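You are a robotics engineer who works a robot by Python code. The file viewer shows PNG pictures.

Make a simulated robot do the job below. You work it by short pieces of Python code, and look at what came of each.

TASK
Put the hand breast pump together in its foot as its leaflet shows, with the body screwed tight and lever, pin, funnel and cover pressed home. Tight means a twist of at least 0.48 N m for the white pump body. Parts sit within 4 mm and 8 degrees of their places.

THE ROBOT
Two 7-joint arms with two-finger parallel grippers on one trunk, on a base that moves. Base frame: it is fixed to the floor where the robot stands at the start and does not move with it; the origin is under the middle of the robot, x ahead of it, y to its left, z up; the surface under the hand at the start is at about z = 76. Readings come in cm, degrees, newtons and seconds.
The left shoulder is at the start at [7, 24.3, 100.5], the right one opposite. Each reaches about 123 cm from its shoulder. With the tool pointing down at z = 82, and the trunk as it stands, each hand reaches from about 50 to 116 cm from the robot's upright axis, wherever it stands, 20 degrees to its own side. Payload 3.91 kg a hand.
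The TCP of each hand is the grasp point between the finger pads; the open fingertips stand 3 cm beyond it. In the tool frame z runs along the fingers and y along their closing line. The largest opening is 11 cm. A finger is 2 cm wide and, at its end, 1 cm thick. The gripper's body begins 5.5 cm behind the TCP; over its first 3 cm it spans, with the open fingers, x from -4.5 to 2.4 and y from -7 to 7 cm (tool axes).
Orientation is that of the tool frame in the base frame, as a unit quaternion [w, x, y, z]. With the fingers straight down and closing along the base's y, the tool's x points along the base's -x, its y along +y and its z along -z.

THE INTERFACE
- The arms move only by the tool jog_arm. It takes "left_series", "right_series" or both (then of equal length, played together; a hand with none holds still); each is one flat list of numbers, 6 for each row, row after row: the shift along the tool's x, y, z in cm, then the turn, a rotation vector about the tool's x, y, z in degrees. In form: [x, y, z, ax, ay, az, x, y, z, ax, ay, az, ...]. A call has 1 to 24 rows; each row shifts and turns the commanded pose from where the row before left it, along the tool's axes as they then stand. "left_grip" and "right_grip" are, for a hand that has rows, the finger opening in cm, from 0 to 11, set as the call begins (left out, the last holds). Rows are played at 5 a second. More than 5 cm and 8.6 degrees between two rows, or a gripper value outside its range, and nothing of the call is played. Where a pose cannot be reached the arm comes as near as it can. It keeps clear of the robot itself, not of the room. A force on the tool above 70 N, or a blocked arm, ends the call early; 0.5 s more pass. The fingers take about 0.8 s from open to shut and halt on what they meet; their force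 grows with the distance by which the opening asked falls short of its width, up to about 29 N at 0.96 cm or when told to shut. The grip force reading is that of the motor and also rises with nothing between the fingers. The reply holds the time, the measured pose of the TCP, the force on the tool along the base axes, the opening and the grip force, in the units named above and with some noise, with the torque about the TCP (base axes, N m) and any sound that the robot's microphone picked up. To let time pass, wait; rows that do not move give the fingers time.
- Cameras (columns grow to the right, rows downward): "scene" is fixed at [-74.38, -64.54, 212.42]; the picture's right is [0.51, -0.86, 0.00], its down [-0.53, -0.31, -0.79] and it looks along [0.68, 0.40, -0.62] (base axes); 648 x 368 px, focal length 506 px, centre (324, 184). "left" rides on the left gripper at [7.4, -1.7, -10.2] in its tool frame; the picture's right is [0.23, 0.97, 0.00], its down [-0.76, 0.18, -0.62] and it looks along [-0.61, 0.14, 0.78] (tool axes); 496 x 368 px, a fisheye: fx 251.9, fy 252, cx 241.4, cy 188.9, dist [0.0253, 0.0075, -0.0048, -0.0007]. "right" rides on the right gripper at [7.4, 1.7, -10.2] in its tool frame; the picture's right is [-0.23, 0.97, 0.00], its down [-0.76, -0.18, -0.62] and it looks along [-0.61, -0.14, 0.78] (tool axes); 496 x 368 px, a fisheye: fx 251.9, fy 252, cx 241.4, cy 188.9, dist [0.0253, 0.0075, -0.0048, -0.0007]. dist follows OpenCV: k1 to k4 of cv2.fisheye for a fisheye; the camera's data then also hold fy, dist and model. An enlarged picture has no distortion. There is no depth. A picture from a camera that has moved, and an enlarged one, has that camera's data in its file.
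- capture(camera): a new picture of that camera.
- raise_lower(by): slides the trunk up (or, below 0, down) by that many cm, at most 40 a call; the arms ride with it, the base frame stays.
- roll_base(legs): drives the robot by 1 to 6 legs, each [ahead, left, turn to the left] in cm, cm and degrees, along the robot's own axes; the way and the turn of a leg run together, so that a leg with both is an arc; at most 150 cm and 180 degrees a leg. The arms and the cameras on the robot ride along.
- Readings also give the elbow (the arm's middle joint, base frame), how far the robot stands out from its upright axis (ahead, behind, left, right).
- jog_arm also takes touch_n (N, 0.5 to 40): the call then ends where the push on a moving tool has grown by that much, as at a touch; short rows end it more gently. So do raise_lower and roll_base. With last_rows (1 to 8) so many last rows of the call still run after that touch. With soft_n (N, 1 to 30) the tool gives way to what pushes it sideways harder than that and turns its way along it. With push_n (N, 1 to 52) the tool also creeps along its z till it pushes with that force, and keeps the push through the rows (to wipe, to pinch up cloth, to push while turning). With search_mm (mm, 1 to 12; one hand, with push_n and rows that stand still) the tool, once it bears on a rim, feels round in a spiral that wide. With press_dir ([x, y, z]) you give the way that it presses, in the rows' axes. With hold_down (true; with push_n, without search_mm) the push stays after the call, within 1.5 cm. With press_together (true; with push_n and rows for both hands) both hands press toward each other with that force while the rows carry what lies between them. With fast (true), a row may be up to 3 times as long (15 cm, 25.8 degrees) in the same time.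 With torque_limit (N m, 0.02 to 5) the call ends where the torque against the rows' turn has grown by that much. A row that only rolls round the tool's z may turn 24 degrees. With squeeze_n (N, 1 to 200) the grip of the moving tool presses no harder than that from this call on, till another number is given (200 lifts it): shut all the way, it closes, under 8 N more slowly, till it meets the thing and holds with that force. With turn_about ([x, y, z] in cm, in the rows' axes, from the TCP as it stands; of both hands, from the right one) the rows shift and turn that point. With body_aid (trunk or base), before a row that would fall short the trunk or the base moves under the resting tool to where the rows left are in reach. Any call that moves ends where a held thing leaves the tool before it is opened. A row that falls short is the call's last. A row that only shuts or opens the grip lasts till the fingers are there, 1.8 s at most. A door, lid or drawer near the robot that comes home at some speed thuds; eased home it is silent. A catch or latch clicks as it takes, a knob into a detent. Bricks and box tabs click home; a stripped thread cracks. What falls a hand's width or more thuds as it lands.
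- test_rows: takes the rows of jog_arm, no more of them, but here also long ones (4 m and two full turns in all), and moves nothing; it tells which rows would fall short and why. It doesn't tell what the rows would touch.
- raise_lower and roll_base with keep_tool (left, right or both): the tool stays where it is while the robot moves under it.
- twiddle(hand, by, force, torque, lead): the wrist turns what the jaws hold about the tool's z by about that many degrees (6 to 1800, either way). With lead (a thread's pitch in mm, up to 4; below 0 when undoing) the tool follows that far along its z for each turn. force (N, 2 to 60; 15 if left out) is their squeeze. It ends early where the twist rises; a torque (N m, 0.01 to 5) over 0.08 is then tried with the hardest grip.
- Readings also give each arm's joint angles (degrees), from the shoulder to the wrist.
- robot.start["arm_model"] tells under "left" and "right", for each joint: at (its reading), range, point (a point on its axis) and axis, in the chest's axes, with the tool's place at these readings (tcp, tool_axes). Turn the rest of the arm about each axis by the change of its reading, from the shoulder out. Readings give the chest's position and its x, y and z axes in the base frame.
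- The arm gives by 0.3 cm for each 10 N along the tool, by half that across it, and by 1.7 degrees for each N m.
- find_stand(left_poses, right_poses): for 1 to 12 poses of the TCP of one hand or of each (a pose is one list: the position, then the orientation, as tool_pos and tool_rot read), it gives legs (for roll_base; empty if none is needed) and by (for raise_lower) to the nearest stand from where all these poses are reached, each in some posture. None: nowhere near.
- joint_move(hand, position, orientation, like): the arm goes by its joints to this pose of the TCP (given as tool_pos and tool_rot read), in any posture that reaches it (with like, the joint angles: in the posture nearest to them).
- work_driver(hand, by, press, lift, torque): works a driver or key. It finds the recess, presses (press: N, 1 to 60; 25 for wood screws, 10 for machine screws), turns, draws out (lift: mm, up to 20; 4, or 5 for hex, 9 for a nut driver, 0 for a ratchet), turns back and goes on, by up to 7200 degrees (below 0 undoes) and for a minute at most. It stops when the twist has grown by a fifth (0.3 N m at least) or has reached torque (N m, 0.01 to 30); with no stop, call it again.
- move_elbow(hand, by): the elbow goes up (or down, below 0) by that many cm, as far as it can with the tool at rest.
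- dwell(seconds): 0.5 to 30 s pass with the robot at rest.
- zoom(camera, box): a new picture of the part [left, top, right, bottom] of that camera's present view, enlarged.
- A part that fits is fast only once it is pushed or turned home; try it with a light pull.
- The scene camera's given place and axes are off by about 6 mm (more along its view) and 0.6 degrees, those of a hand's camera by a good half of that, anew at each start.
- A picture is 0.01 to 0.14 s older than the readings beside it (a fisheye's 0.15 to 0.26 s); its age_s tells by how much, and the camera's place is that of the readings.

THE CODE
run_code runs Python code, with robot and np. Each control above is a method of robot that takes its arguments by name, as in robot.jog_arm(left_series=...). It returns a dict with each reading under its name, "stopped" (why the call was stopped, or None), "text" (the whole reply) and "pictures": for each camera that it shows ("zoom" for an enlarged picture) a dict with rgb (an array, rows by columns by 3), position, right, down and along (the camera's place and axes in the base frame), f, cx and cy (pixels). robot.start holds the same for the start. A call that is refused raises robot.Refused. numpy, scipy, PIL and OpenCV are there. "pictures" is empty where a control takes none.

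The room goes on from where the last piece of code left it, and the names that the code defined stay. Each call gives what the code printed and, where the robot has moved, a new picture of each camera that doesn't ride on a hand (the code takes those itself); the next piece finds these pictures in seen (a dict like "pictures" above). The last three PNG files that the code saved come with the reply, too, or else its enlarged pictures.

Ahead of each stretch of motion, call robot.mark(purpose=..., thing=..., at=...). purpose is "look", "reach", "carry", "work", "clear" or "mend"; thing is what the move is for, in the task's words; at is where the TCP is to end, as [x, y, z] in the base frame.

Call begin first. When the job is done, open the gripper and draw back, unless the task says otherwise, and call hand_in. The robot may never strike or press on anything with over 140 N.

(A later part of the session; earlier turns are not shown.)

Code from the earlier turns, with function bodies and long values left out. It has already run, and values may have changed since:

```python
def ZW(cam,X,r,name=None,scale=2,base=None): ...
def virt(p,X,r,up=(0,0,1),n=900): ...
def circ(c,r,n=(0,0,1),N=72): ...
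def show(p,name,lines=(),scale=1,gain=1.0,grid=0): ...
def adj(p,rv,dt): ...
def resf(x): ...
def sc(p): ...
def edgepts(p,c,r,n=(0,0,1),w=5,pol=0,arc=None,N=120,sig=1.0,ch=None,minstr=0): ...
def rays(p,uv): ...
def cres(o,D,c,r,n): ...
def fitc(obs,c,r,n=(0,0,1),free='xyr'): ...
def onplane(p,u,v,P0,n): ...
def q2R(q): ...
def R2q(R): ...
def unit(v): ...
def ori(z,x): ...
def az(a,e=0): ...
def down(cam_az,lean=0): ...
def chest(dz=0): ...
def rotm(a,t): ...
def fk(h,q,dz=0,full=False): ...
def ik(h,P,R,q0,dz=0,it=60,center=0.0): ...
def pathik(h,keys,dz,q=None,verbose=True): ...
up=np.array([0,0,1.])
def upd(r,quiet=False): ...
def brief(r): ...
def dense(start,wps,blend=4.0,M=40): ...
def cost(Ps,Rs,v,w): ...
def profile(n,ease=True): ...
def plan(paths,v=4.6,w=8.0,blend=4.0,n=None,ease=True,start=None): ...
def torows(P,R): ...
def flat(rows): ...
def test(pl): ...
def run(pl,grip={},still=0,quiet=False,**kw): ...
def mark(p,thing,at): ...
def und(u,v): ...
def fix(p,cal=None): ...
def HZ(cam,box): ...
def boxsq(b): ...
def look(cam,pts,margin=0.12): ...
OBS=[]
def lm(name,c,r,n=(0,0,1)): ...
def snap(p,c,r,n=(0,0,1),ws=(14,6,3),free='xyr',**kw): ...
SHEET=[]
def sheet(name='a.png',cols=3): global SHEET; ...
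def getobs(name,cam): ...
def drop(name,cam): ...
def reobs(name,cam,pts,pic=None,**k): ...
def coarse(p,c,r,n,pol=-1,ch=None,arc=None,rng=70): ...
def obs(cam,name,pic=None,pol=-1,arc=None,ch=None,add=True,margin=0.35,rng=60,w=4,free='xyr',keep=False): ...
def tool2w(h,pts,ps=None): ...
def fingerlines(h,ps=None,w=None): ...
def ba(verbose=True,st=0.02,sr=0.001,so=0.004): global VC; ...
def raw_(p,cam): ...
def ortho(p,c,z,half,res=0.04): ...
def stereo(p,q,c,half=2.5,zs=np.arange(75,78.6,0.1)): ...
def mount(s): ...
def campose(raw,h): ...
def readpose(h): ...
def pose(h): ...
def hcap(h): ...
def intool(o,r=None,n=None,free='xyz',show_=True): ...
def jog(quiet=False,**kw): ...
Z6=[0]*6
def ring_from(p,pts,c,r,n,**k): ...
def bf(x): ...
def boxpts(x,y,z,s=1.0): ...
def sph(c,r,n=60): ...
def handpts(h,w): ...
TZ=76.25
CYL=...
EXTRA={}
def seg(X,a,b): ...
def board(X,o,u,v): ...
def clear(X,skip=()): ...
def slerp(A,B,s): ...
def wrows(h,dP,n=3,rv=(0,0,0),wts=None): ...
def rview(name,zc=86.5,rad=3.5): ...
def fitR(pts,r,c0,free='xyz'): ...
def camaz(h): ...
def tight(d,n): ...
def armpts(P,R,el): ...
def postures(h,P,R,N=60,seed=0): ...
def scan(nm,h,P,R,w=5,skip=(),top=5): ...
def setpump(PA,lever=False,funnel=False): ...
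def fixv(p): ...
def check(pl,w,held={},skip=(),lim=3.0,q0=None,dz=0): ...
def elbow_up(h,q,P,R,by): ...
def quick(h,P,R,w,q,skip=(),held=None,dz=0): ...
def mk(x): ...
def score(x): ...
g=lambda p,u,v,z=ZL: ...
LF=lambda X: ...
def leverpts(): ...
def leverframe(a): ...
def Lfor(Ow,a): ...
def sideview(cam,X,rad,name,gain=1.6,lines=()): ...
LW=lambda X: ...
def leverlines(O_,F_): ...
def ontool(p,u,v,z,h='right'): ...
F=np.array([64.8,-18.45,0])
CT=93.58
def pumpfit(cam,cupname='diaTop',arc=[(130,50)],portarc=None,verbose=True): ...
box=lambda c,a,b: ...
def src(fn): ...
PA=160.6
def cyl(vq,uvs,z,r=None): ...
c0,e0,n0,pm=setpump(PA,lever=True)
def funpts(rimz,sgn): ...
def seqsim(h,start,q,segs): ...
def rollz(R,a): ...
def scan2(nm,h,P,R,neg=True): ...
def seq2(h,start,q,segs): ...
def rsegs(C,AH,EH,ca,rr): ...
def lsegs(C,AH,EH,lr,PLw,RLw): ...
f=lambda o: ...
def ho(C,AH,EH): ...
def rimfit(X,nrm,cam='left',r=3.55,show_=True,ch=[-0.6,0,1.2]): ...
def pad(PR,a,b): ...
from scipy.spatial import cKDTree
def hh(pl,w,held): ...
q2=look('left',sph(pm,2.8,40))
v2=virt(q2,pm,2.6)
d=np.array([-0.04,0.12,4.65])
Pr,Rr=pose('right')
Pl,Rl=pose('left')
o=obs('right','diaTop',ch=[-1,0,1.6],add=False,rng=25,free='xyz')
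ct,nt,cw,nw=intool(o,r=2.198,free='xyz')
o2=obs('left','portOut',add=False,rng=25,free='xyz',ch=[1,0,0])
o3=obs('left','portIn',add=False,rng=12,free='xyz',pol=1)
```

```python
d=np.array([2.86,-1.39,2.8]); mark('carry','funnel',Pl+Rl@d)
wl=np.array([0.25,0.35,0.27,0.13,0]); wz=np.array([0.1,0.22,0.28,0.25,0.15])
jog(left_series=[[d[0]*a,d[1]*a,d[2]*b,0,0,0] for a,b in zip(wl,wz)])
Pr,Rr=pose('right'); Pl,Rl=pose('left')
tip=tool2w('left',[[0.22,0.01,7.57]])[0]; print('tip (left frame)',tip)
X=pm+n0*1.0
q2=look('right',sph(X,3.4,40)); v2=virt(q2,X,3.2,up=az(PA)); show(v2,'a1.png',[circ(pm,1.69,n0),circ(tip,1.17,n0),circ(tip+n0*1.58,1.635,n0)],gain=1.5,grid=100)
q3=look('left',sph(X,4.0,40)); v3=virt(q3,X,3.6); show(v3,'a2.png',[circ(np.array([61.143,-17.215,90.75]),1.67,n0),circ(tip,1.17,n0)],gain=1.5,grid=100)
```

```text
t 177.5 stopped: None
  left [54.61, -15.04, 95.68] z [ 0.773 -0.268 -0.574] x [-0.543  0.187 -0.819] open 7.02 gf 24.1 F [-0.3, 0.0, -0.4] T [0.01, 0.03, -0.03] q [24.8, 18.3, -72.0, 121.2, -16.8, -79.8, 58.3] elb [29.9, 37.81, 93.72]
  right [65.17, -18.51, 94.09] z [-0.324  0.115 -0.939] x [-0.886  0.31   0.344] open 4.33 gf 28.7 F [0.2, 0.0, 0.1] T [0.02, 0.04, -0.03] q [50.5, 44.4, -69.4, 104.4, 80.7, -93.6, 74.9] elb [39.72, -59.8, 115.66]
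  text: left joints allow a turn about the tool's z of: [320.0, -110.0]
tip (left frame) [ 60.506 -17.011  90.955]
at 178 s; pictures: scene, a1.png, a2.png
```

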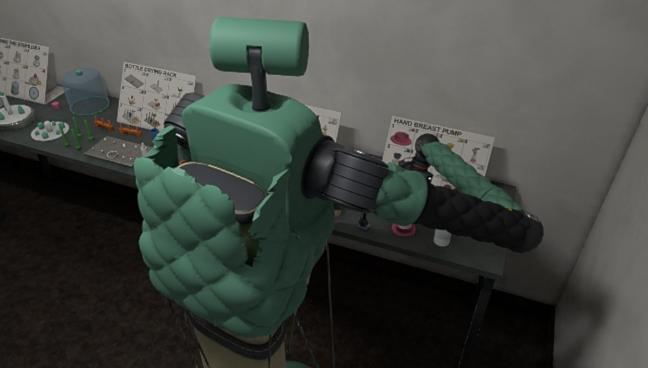

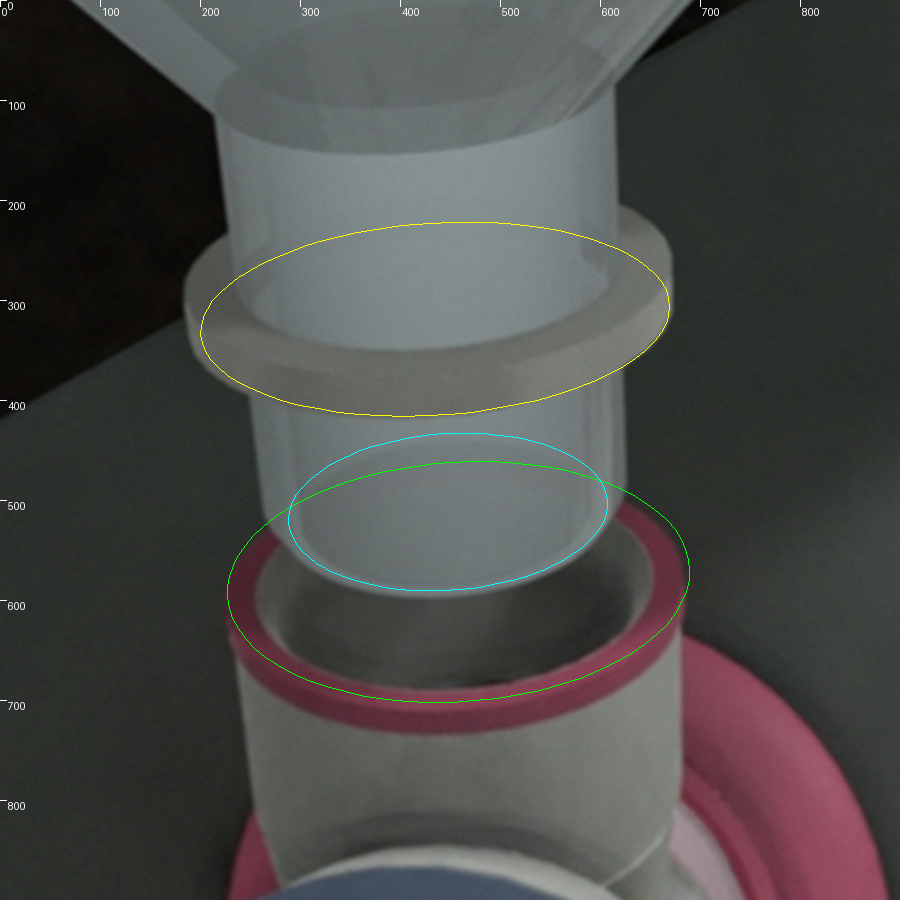

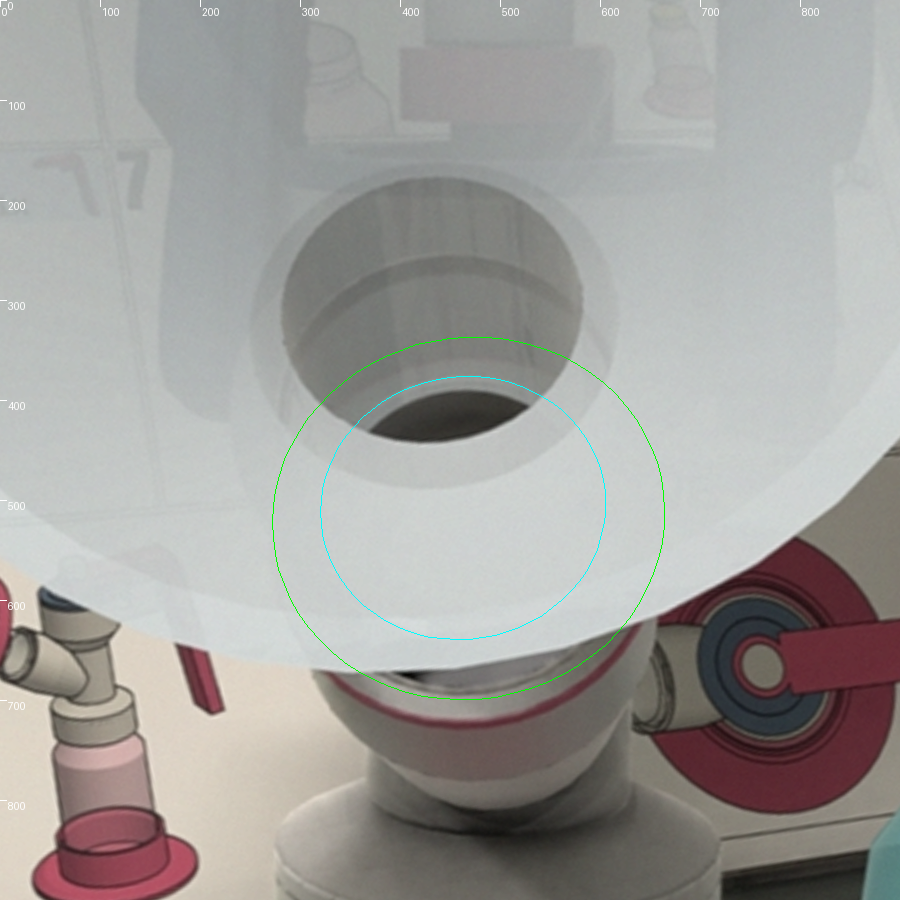

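```python
mark('work','funnel',Pl+Rl[:,2]*2.3)
r=jog(left_series=[[0,0,s,0,0,0] for s in (0.4,0.4,0.35,0.3,0.25)],touch_n=4)
Pr,Rr=pose('right'); Pl,Rl=pose('left')
q2=look('right',sph(X,3.4,40)); v2=virt(q2,X,3.2,up=az(PA)); show(v2,'a1.png',gain=1.6,grid=100)
o4,res=rimfit(tool2w('left',[[0.1,0,1.6]])[0],-Rl[:,2]); sheet('a2.png')
```

```text
t 178.9 stopped: None
  left [55.96, -15.34, 94.68] z [ 0.773 -0.268 -0.574] x [-0.543  0.187 -0.819] open 7.02 gf 23.7 F [-0.2, 0.2, 0.6] T [0.0, 0.02, 0.0] q [25.7, 18.0, -72.0, 119.2, -16.2, -78.4, 58.8] elb [30.46, 37.58, 93.92]
  right [65.17, -18.51, 94.09] z [-0.324  0.115 -0.939] x [-0.886  0.31   0.344] open 4.33 gf 28.9 F [-0.7, 0.1, 0.2] T [0.0, -0.01, 0.0] q [50.5, 44.5, -69.4, 104.5, 80.6, -93.6, 75.0] elb [39.58, -59.66, 115.8]
  text: left joints allow a turn about the tool's z of: [320.0, -110.0]
frim         l c [ 57.173 -15.942  93.661] r 3.550 e 0.0034 n 100 d [-0.042 -0.015 -0.044] [-0.753  0.259  0.604]
frim in tool [ 0.159 -0.028  1.591] n [-0.04  -0.002 -0.999] r 3.550 e 0.0023 | world [ 57.168 -15.94   93.662] [-0.753  0.259  0.605]
at 179 s; pictures: scene, a1.png, a2.png
```

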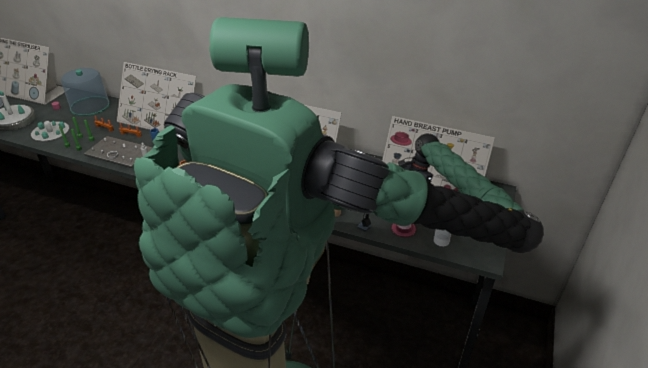

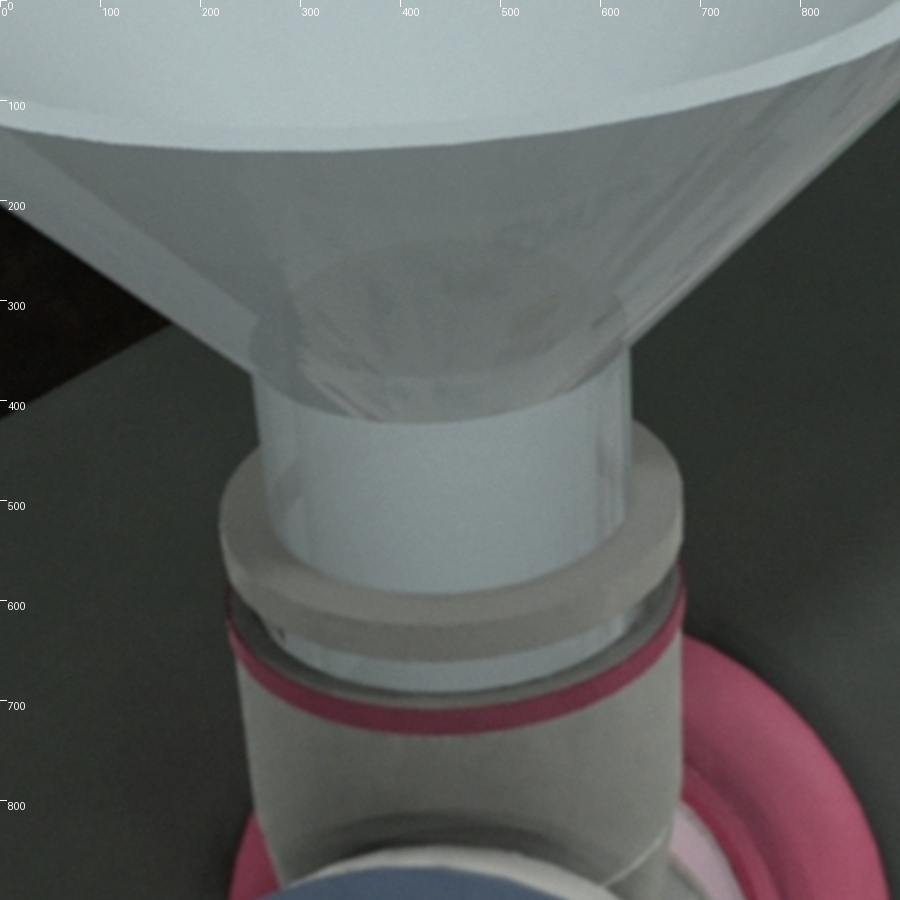

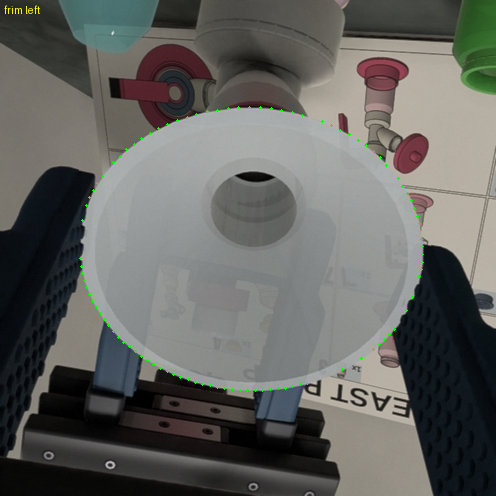

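```python
mark('work','funnel',Pl+Rl[:,2]*0.5)
r=jog(left_series=[[0.1,0,0.08,0,0,0],[0.1,0,0.12,0,0,0]]+[[0,0,0.13,0,0,0]]*9,touch_n=12)
Pr,Rr=pose('right'); Pl,Rl=pose('left')
q2=look('right',sph(X,3.4,40)); v2=virt(q2,X,3.2,up=az(PA)); show(v2,'a1.png',gain=1.6,grid=100)
o4,res=rimfit(tool2w('left',[[0.1,0,1.6]])[0],-Rl[:,2]); sheet('a2.png')
```

```text
t 181.2 stopped: stopped in row 9 (left hand): the force on the tool changed by as much as was asked; the commanded pose now lies on the row's line, as far along as the tool got
  left [56.35, -15.42, 94.43] z [ 0.775 -0.275 -0.569] x [-0.538  0.185 -0.822] open 7.01 gf 23.7 F [-0.1, 1.0, 2.8] T [-0.02, 0.0, -0.01] q [25.5, 17.9, -71.9, 118.7, -16.3, -77.6, 58.8] elb [30.66, 37.53, 94.03]
  right [65.39, -18.61, 93.9] z [-0.328  0.115 -0.938] x [-0.886  0.306  0.347] open 4.33 gf 29.3 F [-1.5, 0.1, 2.3] T [0.0, -0.02, 0.05] q [50.6, 44.4, -69.4, 104.2, 80.7, -93.6, 74.6] elb [39.34, -59.48, 115.72]
  text: left joints allow a turn about the tool's z of: [320.0, -110.0] | heard: snap | stopped in row 9 (left hand): the force on the tool changed by as much as was asked; the commanded pose now lies on the row's line, as far along as the tool got
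frim         l c [ 57.516 -15.962  93.255] r 3.550 e 0.0044 n 98 d [-0.042 -0.014 -0.043] [-0.776  0.266  0.572]
frim in tool [ 0.159 -0.028  1.59 ] n [-0.003 -0.006 -1.   ] r 3.550 e 0.0030 | world [ 57.51  -15.961  93.255] [-0.775  0.266  0.573]
at 181 s; pictures: scene, a1.png, a2.png
```

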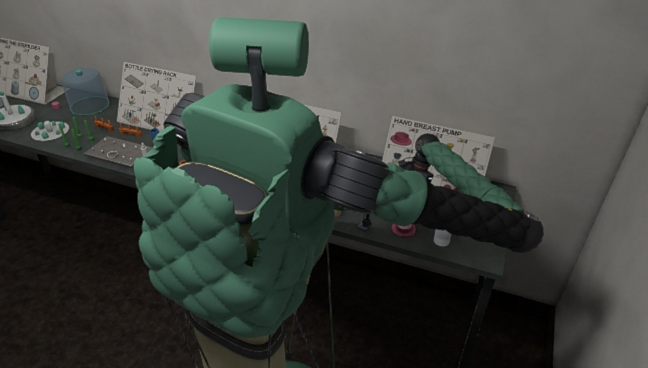

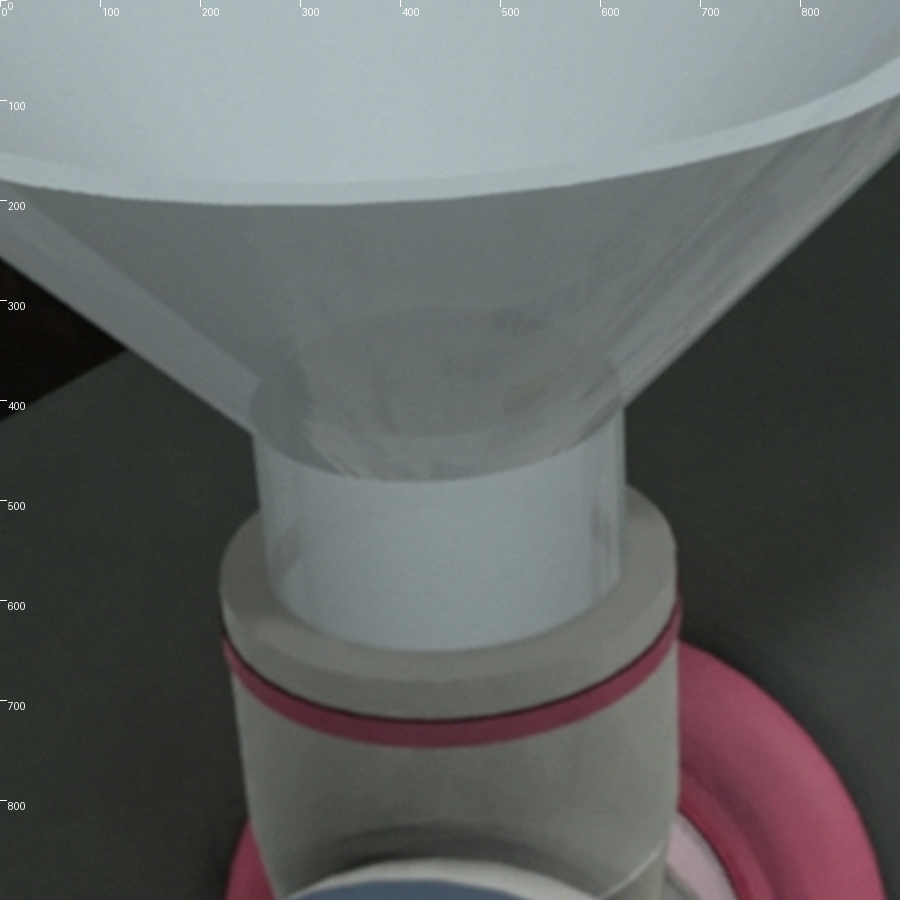

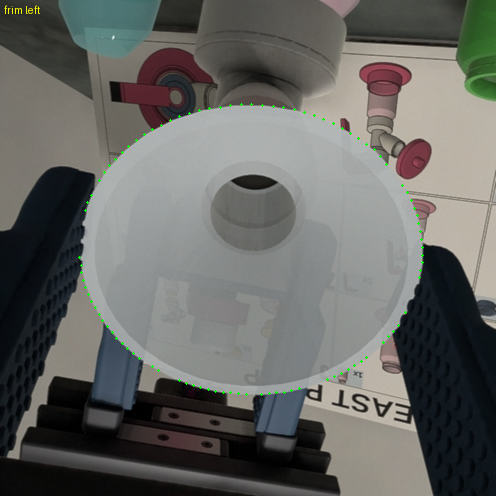

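```python
RIM=np.array([57.51,-15.961,93.255]); RIMn=unit([-0.775,0.268,0.573])
c0,e0,n0,pm=setpump(PA,lever=True,funnel=True); EXTRA['pinhead']=(c0+[0,0,CT+1.3],c0+[0,0,CT+1.6],0.8)
COV=np.array([56.6,18.62,TZ]); Rk=down(165)
Pback=Pl-Rl[:,2]*4.2
pl=plan({'left':[(Pback,Rl,2.0),(np.array([53.5,0,95.5]),slerp(Rl,Rk,0.5),6),(np.array([56.2,16.5,90.0]),Rk,4),(COV+[0,0,8.0],Rk)]},v=4.2)
Q=check(pl,{'left':8.4},lim=3.0); r=test(pl); assert 'every row is in reach' in r['text']
print(np.round(pl['left'][0],1))
```

```text
left end q [ 24.  43. -54. 116.  45. -93.  42.] elbow [ 27.  59. 103.] min elbow z 93 worst err 0.00 margin(joint,row) (15, 4, 4)
   ('left', 'finger', 'fun') (0.5, 0)
   ('left', 'finger', 'cover') (2.6, 12)
   hand-hand min 5.0 at row 0 of 12
rows 12 test: every row is in reach
[[ 56.4 -15.5  94.3]
 [ 54.7 -15.   95.5]
 [ 53.2 -12.   96.5]
 [ 53.3  -8.2  96.2]
 [ 53.4  -4.4  95.8]
 [ 53.6  -0.6  95.3]
 [ 54.1   3.2  94.4]
 [ 54.6   6.8  93.2]
 [ 55.2  10.4  92. ]
 [ 55.8  14.   90.7]
 [ 56.3  16.9  88.3]
 [ 56.5  18.1  85.7]
 [ 56.6  18.6  84.2]]
at 181 s; pictures: scene
```

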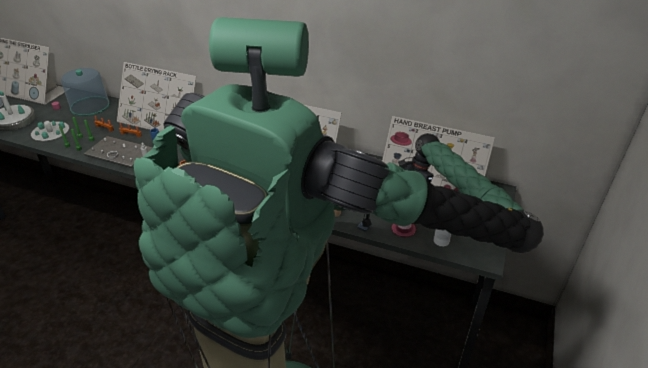

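```python
mark('clear','funnel',Pl-Rl[:,2]*3.6)
jog(left_series=[Z6,Z6,[0,0,-1.0,0,0,0],[0,0,-1.5,0,0,0],[0,0,-1.1,0,0,0]],left_grip=8.4)
Pl,Rl=pose('left'); Pr,Rr=pose('right')
o4,res=rimfit(RIM,RIMn); RIM,RIMn=res[2],res[3]; PlA,RlA=Pl.copy(),Rl.copy(); rimA=res
lm('frim',RIM,3.55,RIMn); sheet('a2.png')
q2=look('right',sph(X,3.4,40)); v2=virt(q2,X,3.2,up=az(PA)); show(v2,'a1.png',gain=1.6,grid=100)
pl=plan({'left':[(np.array([52.6,-11,97.0]),slerp(Rl,Rk,0.08),3),(np.array([53.5,1,95.5]),slerp(Rl,Rk,0.5),6),(np.array([56.2,16.5,90.0]),Rk,4),(COV+[0,0,8.0],Rk)]},v=4.2)
Q=check(pl,{'left':8.4},lim=3.0); r=test(pl); assert 'every row is in reach' in r['text']
mark('reach','cover',COV+[0,0,8.0])
run(pl,grip={'left':3.4})
Pl,Rl=pose('left')
q2=look('left',sph(COV+[0,0,1.2],4.8,40)); v2=virt(q2,COV+[0,0,1.2],4.6); show(v2,'a3.png',[circ(COV+[0,0,1.08],3.9),circ(COV+[0,0,2.5],0.88),circ(COV,3.9)],gain=1.3,grid=100)
```

```text
t 182.8 stopped: None
  left [53.35, -14.36, 96.54] z [ 0.773 -0.276 -0.572] x [-0.54   0.187 -0.821] open 8.41 gf 0.0 F [0.3, -0.4, 0.9] T [0.0, -0.01, 0.03] q [24.2, 18.8, -72.0, 123.3, -17.1, -80.9, 57.8] elb [29.37, 38.34, 93.29]
  right [65.4, -18.62, 93.91] z [-0.324  0.115 -0.939] x [-0.886  0.31   0.344] open 4.33 gf 29.6 F [-0.9, 0.3, 2.0] T [0.04, 0.01, 0.03] q [50.5, 44.4, -69.3, 104.2, 80.7, -93.6, 74.7] elb [39.34, -59.48, 115.72]
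  text: left joints allow a turn about the tool's z of: [320.0, -110.0]
frim         l c [ 57.187 -15.961  93.507] r 3.550 e 0.0037 n 106 d [-0.323  0.     0.252] [-0.774  0.27   0.573]
frim in tool [ 0.111 -0.161  4.963] n [-0.002 -0.005 -1.   ] r 3.550 e 0.0031 | world [ 57.193 -15.964  93.506] [-0.774  0.269  0.573]
left end q [ 24.  43. -54. 116.  45. -93.  42.] elbow [ 27.  59. 103.] min elbow z 93 worst err 0.00 margin(joint,row) (14, 4, 3)
   ('left', 'finger', 'fun') (1.4, 1)
   ('left', 'finger', 'cover') (2.6, 11)
   hand-hand min 8.5 at row 0 of 11
rows 11 test: every row is in reach
t 185.4 stopped: None
  left [56.34, 18.79, 84.24] z [-0.005  0.005 -1.   ] x [-0.967  0.256  0.006] open 3.44 gf 0.0 F [-0.2, -0.4, -0.6] T [0.06, 0.02, -0.01] q [22.4, 42.1, -52.0, 116.1, 43.0, -94.4, 40.5] elb [25.41, 58.24, 102.49]
  right [65.23, -18.68, 93.97] z [-0.325  0.111 -0.939] x [-0.887  0.309  0.343] open 4.33 gf 29.1 F [0.9, 0.1, 1.6] T [-0.09, -0.01, 0.03] q [50.6, 44.5, -69.4, 104.4, 80.6, -93.6, 74.8] elb [39.3, -59.73, 115.62]
  text: left joints allow a turn about the tool's z of: [230.0, -190.0]
at 185 s; pictures: scene, a2.png, a1.png, a3.png
```

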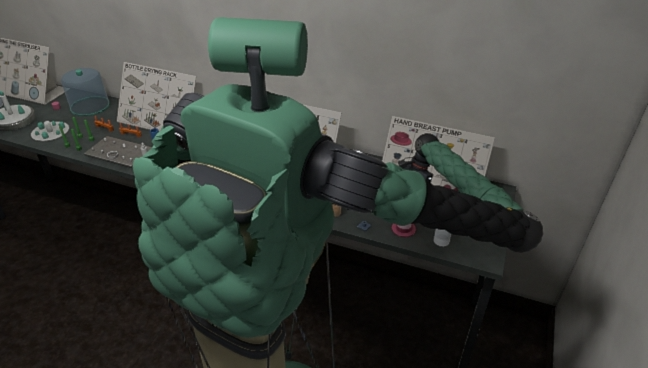

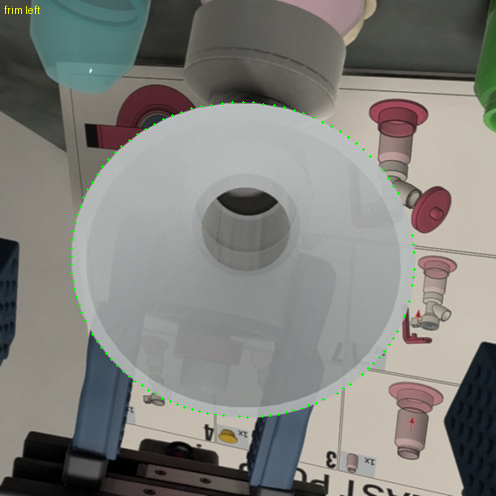

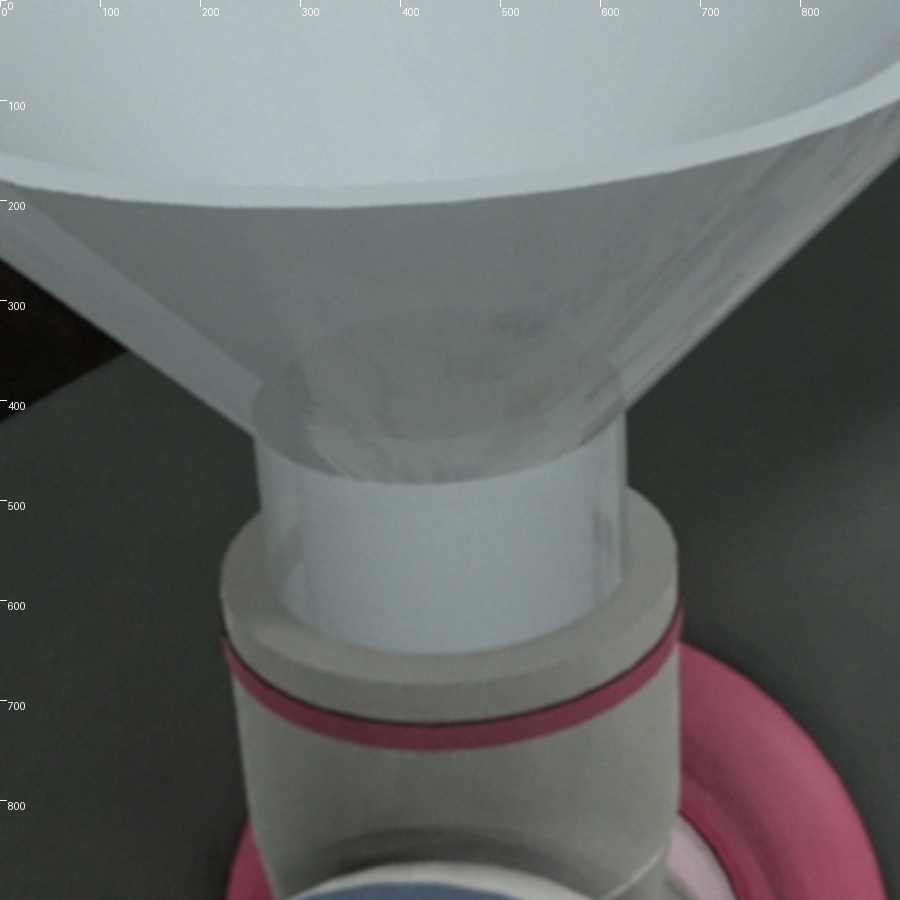

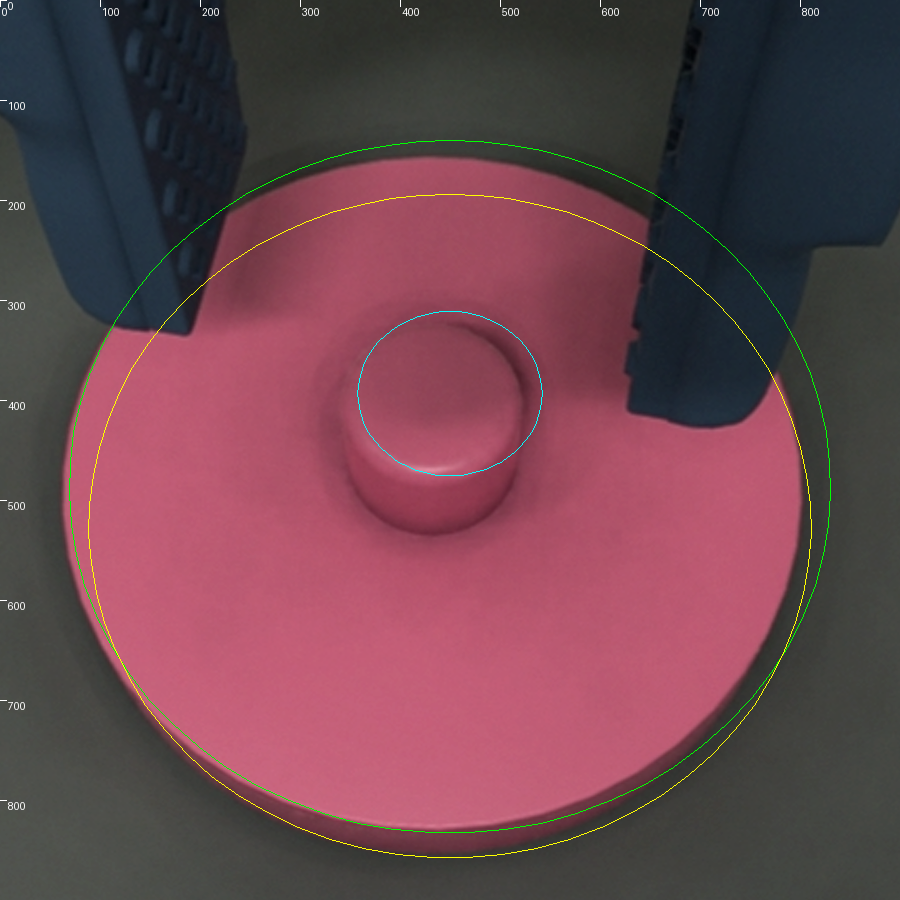

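```python
lm('cover',COV+[0,0.15,0.9],3.86); o=obs('left','cover',add=False,rng=25,ch=[1,-1,0],free='xyr'); 
for rr in (3.8,3.85,3.9): intool(o,r=rr,free='xyz')
intool(o,r=3.85,free='xyzn'); sheet('a1.png')
print(Pl, [ (o_['cam'],np.round(o_['c'],2),round(o_['r'],3)) for o_ in OBS if o_['name']=='cover'])
```

```text
cover        l c [56.608 18.811 77.15 ] r 3.819 e 0.0006 n 95 d [0.008 0.041 0.   ]
cover in tool [-0.042  0.006  6.767] n [ 0.006  0.003 -1.   ] r 3.800 e 0.0006 | world [56.572 18.812 77.228] [0. 0. 1.]
cover in tool [-0.141  0.026  6.983] n [ 0.006  0.003 -1.   ] r 3.850 e 0.0007 | world [56.672 18.808 77.012] [0. 0. 1.]
cover in tool [-0.24   0.047  7.198] n [ 0.006  0.003 -1.   ] r 3.900 e 0.0007 | world [56.772 18.803 76.796] [0. 0. 1.]
cover in tool [-0.14   0.026  6.977] n [ 0.004  0.003 -1.   ] r 3.850 e 0.0012 | world [56.671 18.807 77.018] [ 0.002 -0.     1.   ]
[56.56  18.785 83.995] [('left', array([56.6 , 18.38, 77.  ]), np.float64(3.936)), ('right', array([56.24, 18.97, 77.  ]), np.float64(3.896))]
at 185 s; pictures: a1.png
```

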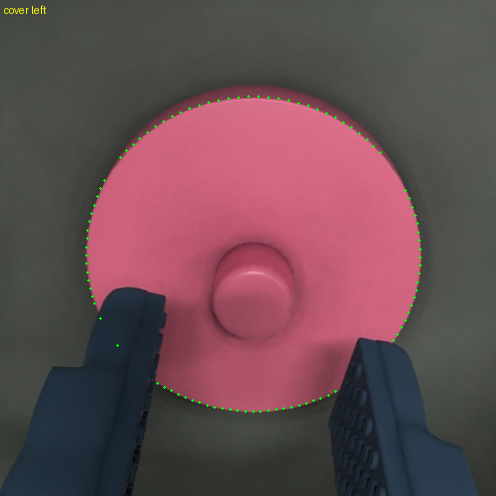

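```python
oA=o; PA_,RA_=Pl.copy(),Rl.copy()
d=np.array([-0.18,0.04,3.55]); mark('reach','cover',Pl+Rl@d)
jog(left_series=[np.r_[d*w,0,0,0] for w in (0.3,0.33,0.25,0.12)],left_grip=2.9)
Pl,Rl=pose('left'); print(Pl)
o=obs('left','cover',add=False,rng=25,ch=[1,-1,0],free='xyr'); 
for rr in (3.8,3.85,3.9): intool(o,r=rr,free='xyz')
sheet('a1.png')
```

```text
t 186.5 stopped: None
  left [56.45, 18.84, 80.79] z [-0.008  0.003 -1.   ] x [-0.967  0.256  0.008] open 2.94 gf 0.0 F [-0.3, 0.1, -0.2] T [-0.03, -0.01, 0.03] q [21.3, 41.3, -52.9, 113.0, 41.3, -91.5, 39.2] elb [24.53, 57.86, 101.6]
  right [65.23, -18.68, 93.97] z [-0.324  0.113 -0.939] x [-0.887  0.308  0.343] open 4.33 gf 29.4 F [0.6, -0.5, 1.0] T [-0.06, -0.03, 0.0] q [50.5, 44.5, -69.3, 104.4, 80.7, -93.6, 74.7] elb [39.3, -59.73, 115.62]
  text: left joints allow a turn about the tool's z of: [230.0, -190.0]
[56.525 18.716 80.732]
cover        l c [56.527 18.654 77.15 ] r 3.831 e 0.0047 n 97 d [-0.073 -0.116  0.   ]
cover in tool [ 0.008 -0.083  3.475] n [ 0.01   0.003 -1.   ] r 3.800 e 0.0012 | world [56.466 18.657 77.258] [0. 0. 1.]
cover in tool [-0.091 -0.063  3.647] n [ 0.01   0.003 -1.   ] r 3.850 e 0.0012 | world [56.564 18.651 77.084] [0. 0. 1.]
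cover in tool [-0.189 -0.044  3.819] n [ 0.01   0.003 -1.   ] r 3.900 e 0.0013 | world [56.663 18.646 76.911] [0. 0. 1.]
at 187 s; pictures: scene, a1.png
```

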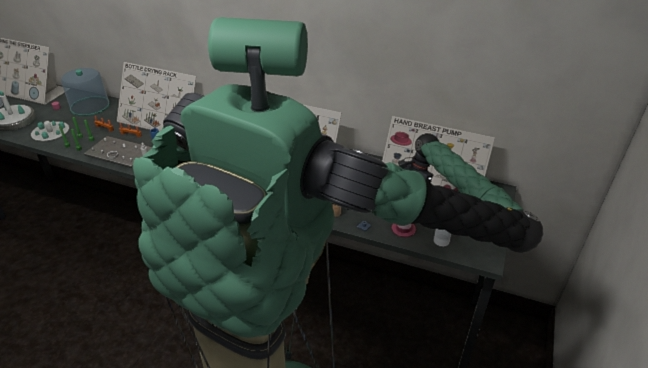

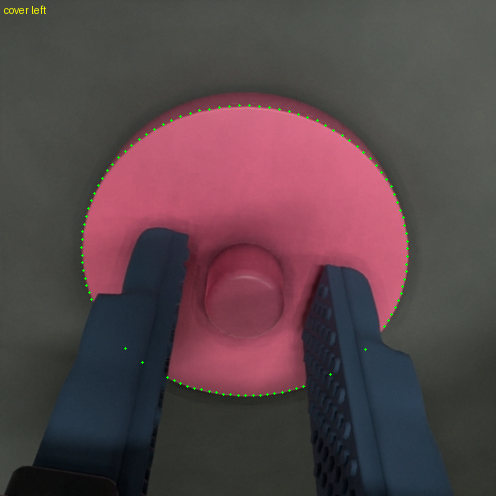

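```python
mark('reach','cover',Pl+[0,0,-0.75])
r=jog(left_series=[[-0.1,-0.05,0.3,0,0,0],[0,0,0.2,0,0,0]]+[[0,0,0.12,0,0,0]]*6,touch_n=2)
Pl,Rl=pose('left'); print(Pl)
o=obs('left','cover',add=False,rng=25,ch=[1,-1,0],free='xyr'); 
for rr in (3.8,3.85,3.9): intool(o,r=rr,free='xyz')
X2=tool2w('left',[[0,0,2.8]])[0]
q2=look('left',sph(X2,3,40)); v2=virt(q2,X2,2.8); show(v2,'a1.png',gain=1.5,grid=100); SHEET.clear()
```

```text
t 187.9 stopped: stopped in row 4 (left hand): the force on the tool changed by as much as was asked; the commanded pose now lies on the row's line, as far along as the tool got
  left [56.64, 18.72, 80.25] z [-0.008  0.003 -1.   ] x [-0.967  0.256  0.008] open 2.94 gf 0.5 F [0.2, -0.1, 0.7] T [-0.04, -0.03, 0.0] q [21.2, 41.1, -53.0, 112.4, 41.0, -91.1, 39.1] elb [24.16, 57.62, 101.64]
  right [65.24, -18.68, 93.97] z [-0.324  0.113 -0.939] x [-0.887  0.308  0.343] open 4.33 gf 28.9 F [0.9, -0.5, 1.7] T [-0.03, -0.01, 0.03] q [50.5, 44.5, -69.3, 104.3, 80.7, -93.6, 74.7] elb [39.3, -59.73, 115.62]
  text: left joints allow a turn about the tool's z of: [230.0, -190.0] | stopped in row 4 (left hand): the force on the tool changed by as much as was asked; the commanded pose now lies on the row's line, as far along as the tool got
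[56.795 18.616 80.147]
cover        l c [56.671 18.609 77.15 ] r 3.876 e 0.0042 n 97 d [ 0.071 -0.161  0.   ]
cover in tool [ 0.24  -0.073  2.749] n [ 0.008  0.001 -1.   ] r 3.800 e 0.0005 | world [56.525 18.616 77.4  ] [0. 0. 1.]
cover in tool [ 0.145 -0.054  2.912] n [ 0.008  0.001 -1.   ] r 3.850 e 0.0005 | world [56.621 18.611 77.236] [0. 0. 1.]
cover in tool [ 0.049 -0.034  3.075] n [ 0.008  0.001 -1.   ] r 3.900 e 0.0005 | world [56.717 18.606 77.073] [0. 0. 1.]
at 188 s; pictures: scene, a1.png
```

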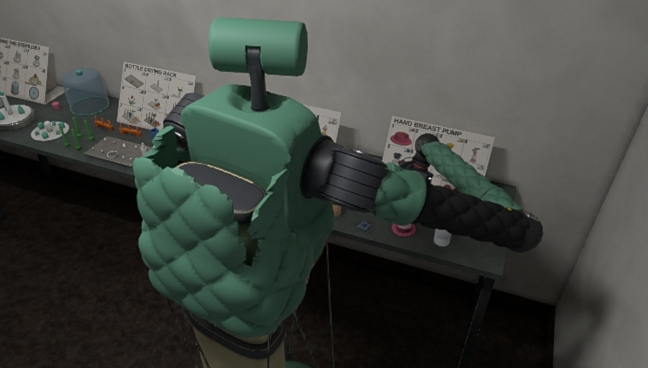

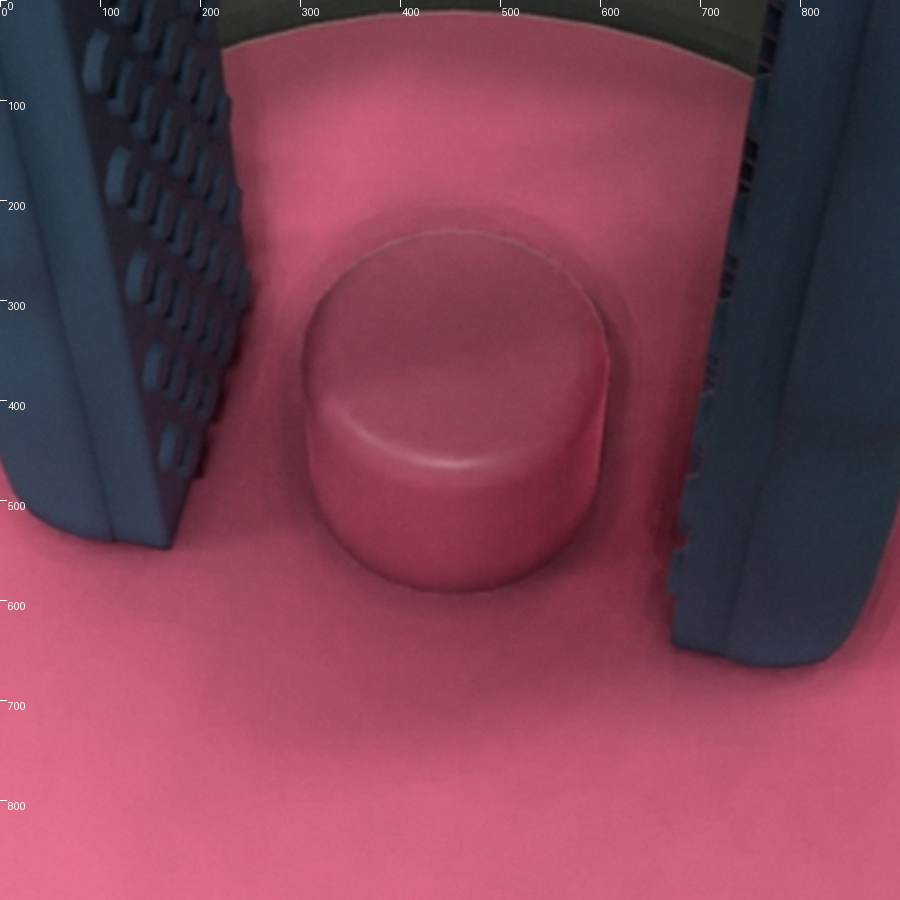

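```python
mark('reach','cover',Pl)
jog(left_series=[[0,0,-0.03,0,0,0]],left_grip=0.6)
Pl,Rl=pose('left')
o=obs('left','cover',add=False,rng=25,ch=[1,-1,0],free='xyr'); intool(o,r=3.875,free='xyzn'); SHEET.clear()
CYL.pop('cover',None)
RLi=ori(-RIMn,-up); PLc=RIM+RIMn*3.22
PLo=PLc+RIMn*3.6-RLi[:,0]*2.2+az(70)*4.5
covpts=np.vstack([circ([0,0,z],3.88,N=24) for z in (3.0,4.05)])
pl=plan({'left':[(Pl+[0,0.3,6],Rl,3),(np.array([55.5,15.5,92.5]),slerp(Rl,RLi,0.12),5),(np.array([53.5,0,98.0]),slerp(Rl,RLi,0.7),5),(PLo,RLi)]},v=4.0)
Q=check(pl,{'left':1.7},held={'left':covpts},lim=3.5); r=test(pl)
```

```text
t 188.4 stopped: None
  left [56.75, 18.73, 80.11] z [-0.008  0.001 -1.   ] x [-0.967  0.256  0.008] open 1.67 gf 28.6 F [0.5, 0.4, -0.1] T [-0.01, 0.01, 0.0] q [21.3, 41.1, -52.9, 112.4, 41.1, -91.2, 39.0] elb [24.4, 57.27, 101.99]
  right [65.24, -18.68, 93.97] z [-0.324  0.113 -0.939] x [-0.887  0.308  0.343] open 4.33 gf 29.0 F [-0.3, -0.4, 1.6] T [-0.02, 0.06, -0.01] q [50.5, 44.5, -69.3, 104.3, 80.7, -93.6, 74.7] elb [39.3, -59.73, 115.62]
  text: left joints allow a turn about the tool's z of: [230.0, -190.0]
cover        l c [56.471 18.678 77.15 ] r 3.854 e 0.0037 n 93 d [-0.129 -0.092  0.   ]
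cover in tool [ 0.148 -0.019  3.001] n [ 0.008  0.    -1.   ] r 3.875 e 0.0023 | world [56.512 18.675 77.079] [ 0.    -0.001  1.   ]
left end q [ 26.  22. -70. 128. -13. -83.  57.] elbow [32. 42. 95.] min elbow z 95 worst err 0.00 margin(joint,row) (11, 4, 8)
   ('left', 'held', 'table') (0.0, 0)
   ('left', 'held', 'fun') (0.5, 12)
   ('left', 'finger', 'table') (0.8, 0)
   ('left', 'body', 'glass') (2.0, 0)
   ('left', 'finger', 'fun') (2.1, 12)
   hand-hand min 6.0 at row 12 of 12
rows 12 test: every row is in reach
at 188 s; pictures: scene, 631_zoom.png
```

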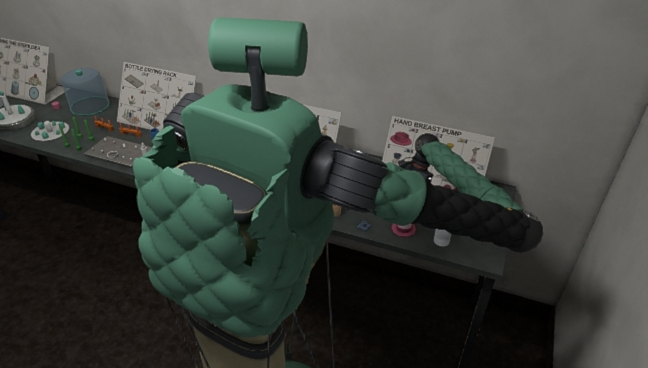

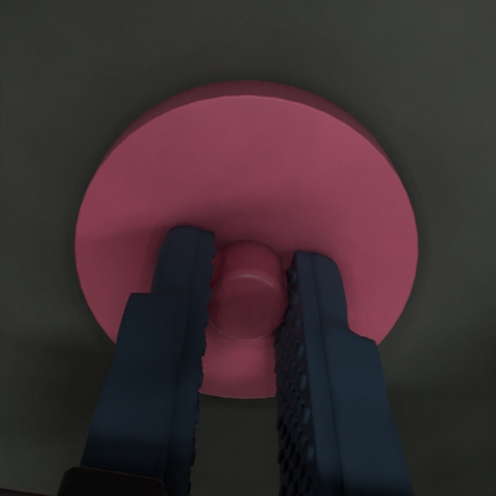

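```python
fpts=np.vstack([circ(RIM-RIMn*h_,r_,RIMn,N=48) for h_,r_ in [(0,3.56),(0.45,3.45),(1.6,2.4)]])
dd=[cKDTree(P+covpts@R.T).query(fpts)[0].min() for P,R in zip(*pl['left'])]; print(np.round(dd,1)); assert min(dd)>2.2
mark('carry','cover',PLo)
run(pl)
Pl,Rl=pose('left'); Pr,Rr=pose('right')
show(hcap('left'),'a1.png',scale=2,gain=1.4); show(hcap('right'),'a2.png',scale=2,gain=1.4)
X2=(RIM+tool2w('left',[[0,0,3]])[0])/2
q2=look('left',sph(X2,7,40)); v2=virt(q2,X2,6.8); show(v2,'a3.png',[circ(RIM,3.55,RIMn),circ(tool2w('left',[[0.148,-0.02,3]])[0],3.875,Rl[:,2])],gain=1.3,grid=100)
```

```text
[31.3 30.5 28.9 26.7 23.8 20.3 16.6 13.   9.6  6.5  4.   3.1  2.7]
t 191.2 stopped: None
  left [54.44, -10.35, 99.35] z [ 0.774 -0.27  -0.573] x [-0.539  0.195 -0.82 ] open 1.67 gf 28.4 F [0.1, 0.0, 0.3] T [0.0, 0.03, 0.01] q [23.7, 21.9, -67.8, 127.7, -13.8, -81.5, 54.2] elb [28.93, 40.96, 94.23]
  right [65.21, -18.58, 94.0] z [-0.325  0.119 -0.938] x [-0.886  0.307  0.346] open 4.33 gf 29.0 F [0.5, 0.4, 1.8] T [-0.04, -0.01, -0.04] q [50.6, 44.5, -69.3, 104.3, 80.7, -93.6, 74.8] elb [39.27, -59.4, 115.82]
  text: left joints allow a turn about the tool's z of: [320.0, -110.0]
at 191 s; pictures: scene, a1.png, a2.png, a3.png
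```

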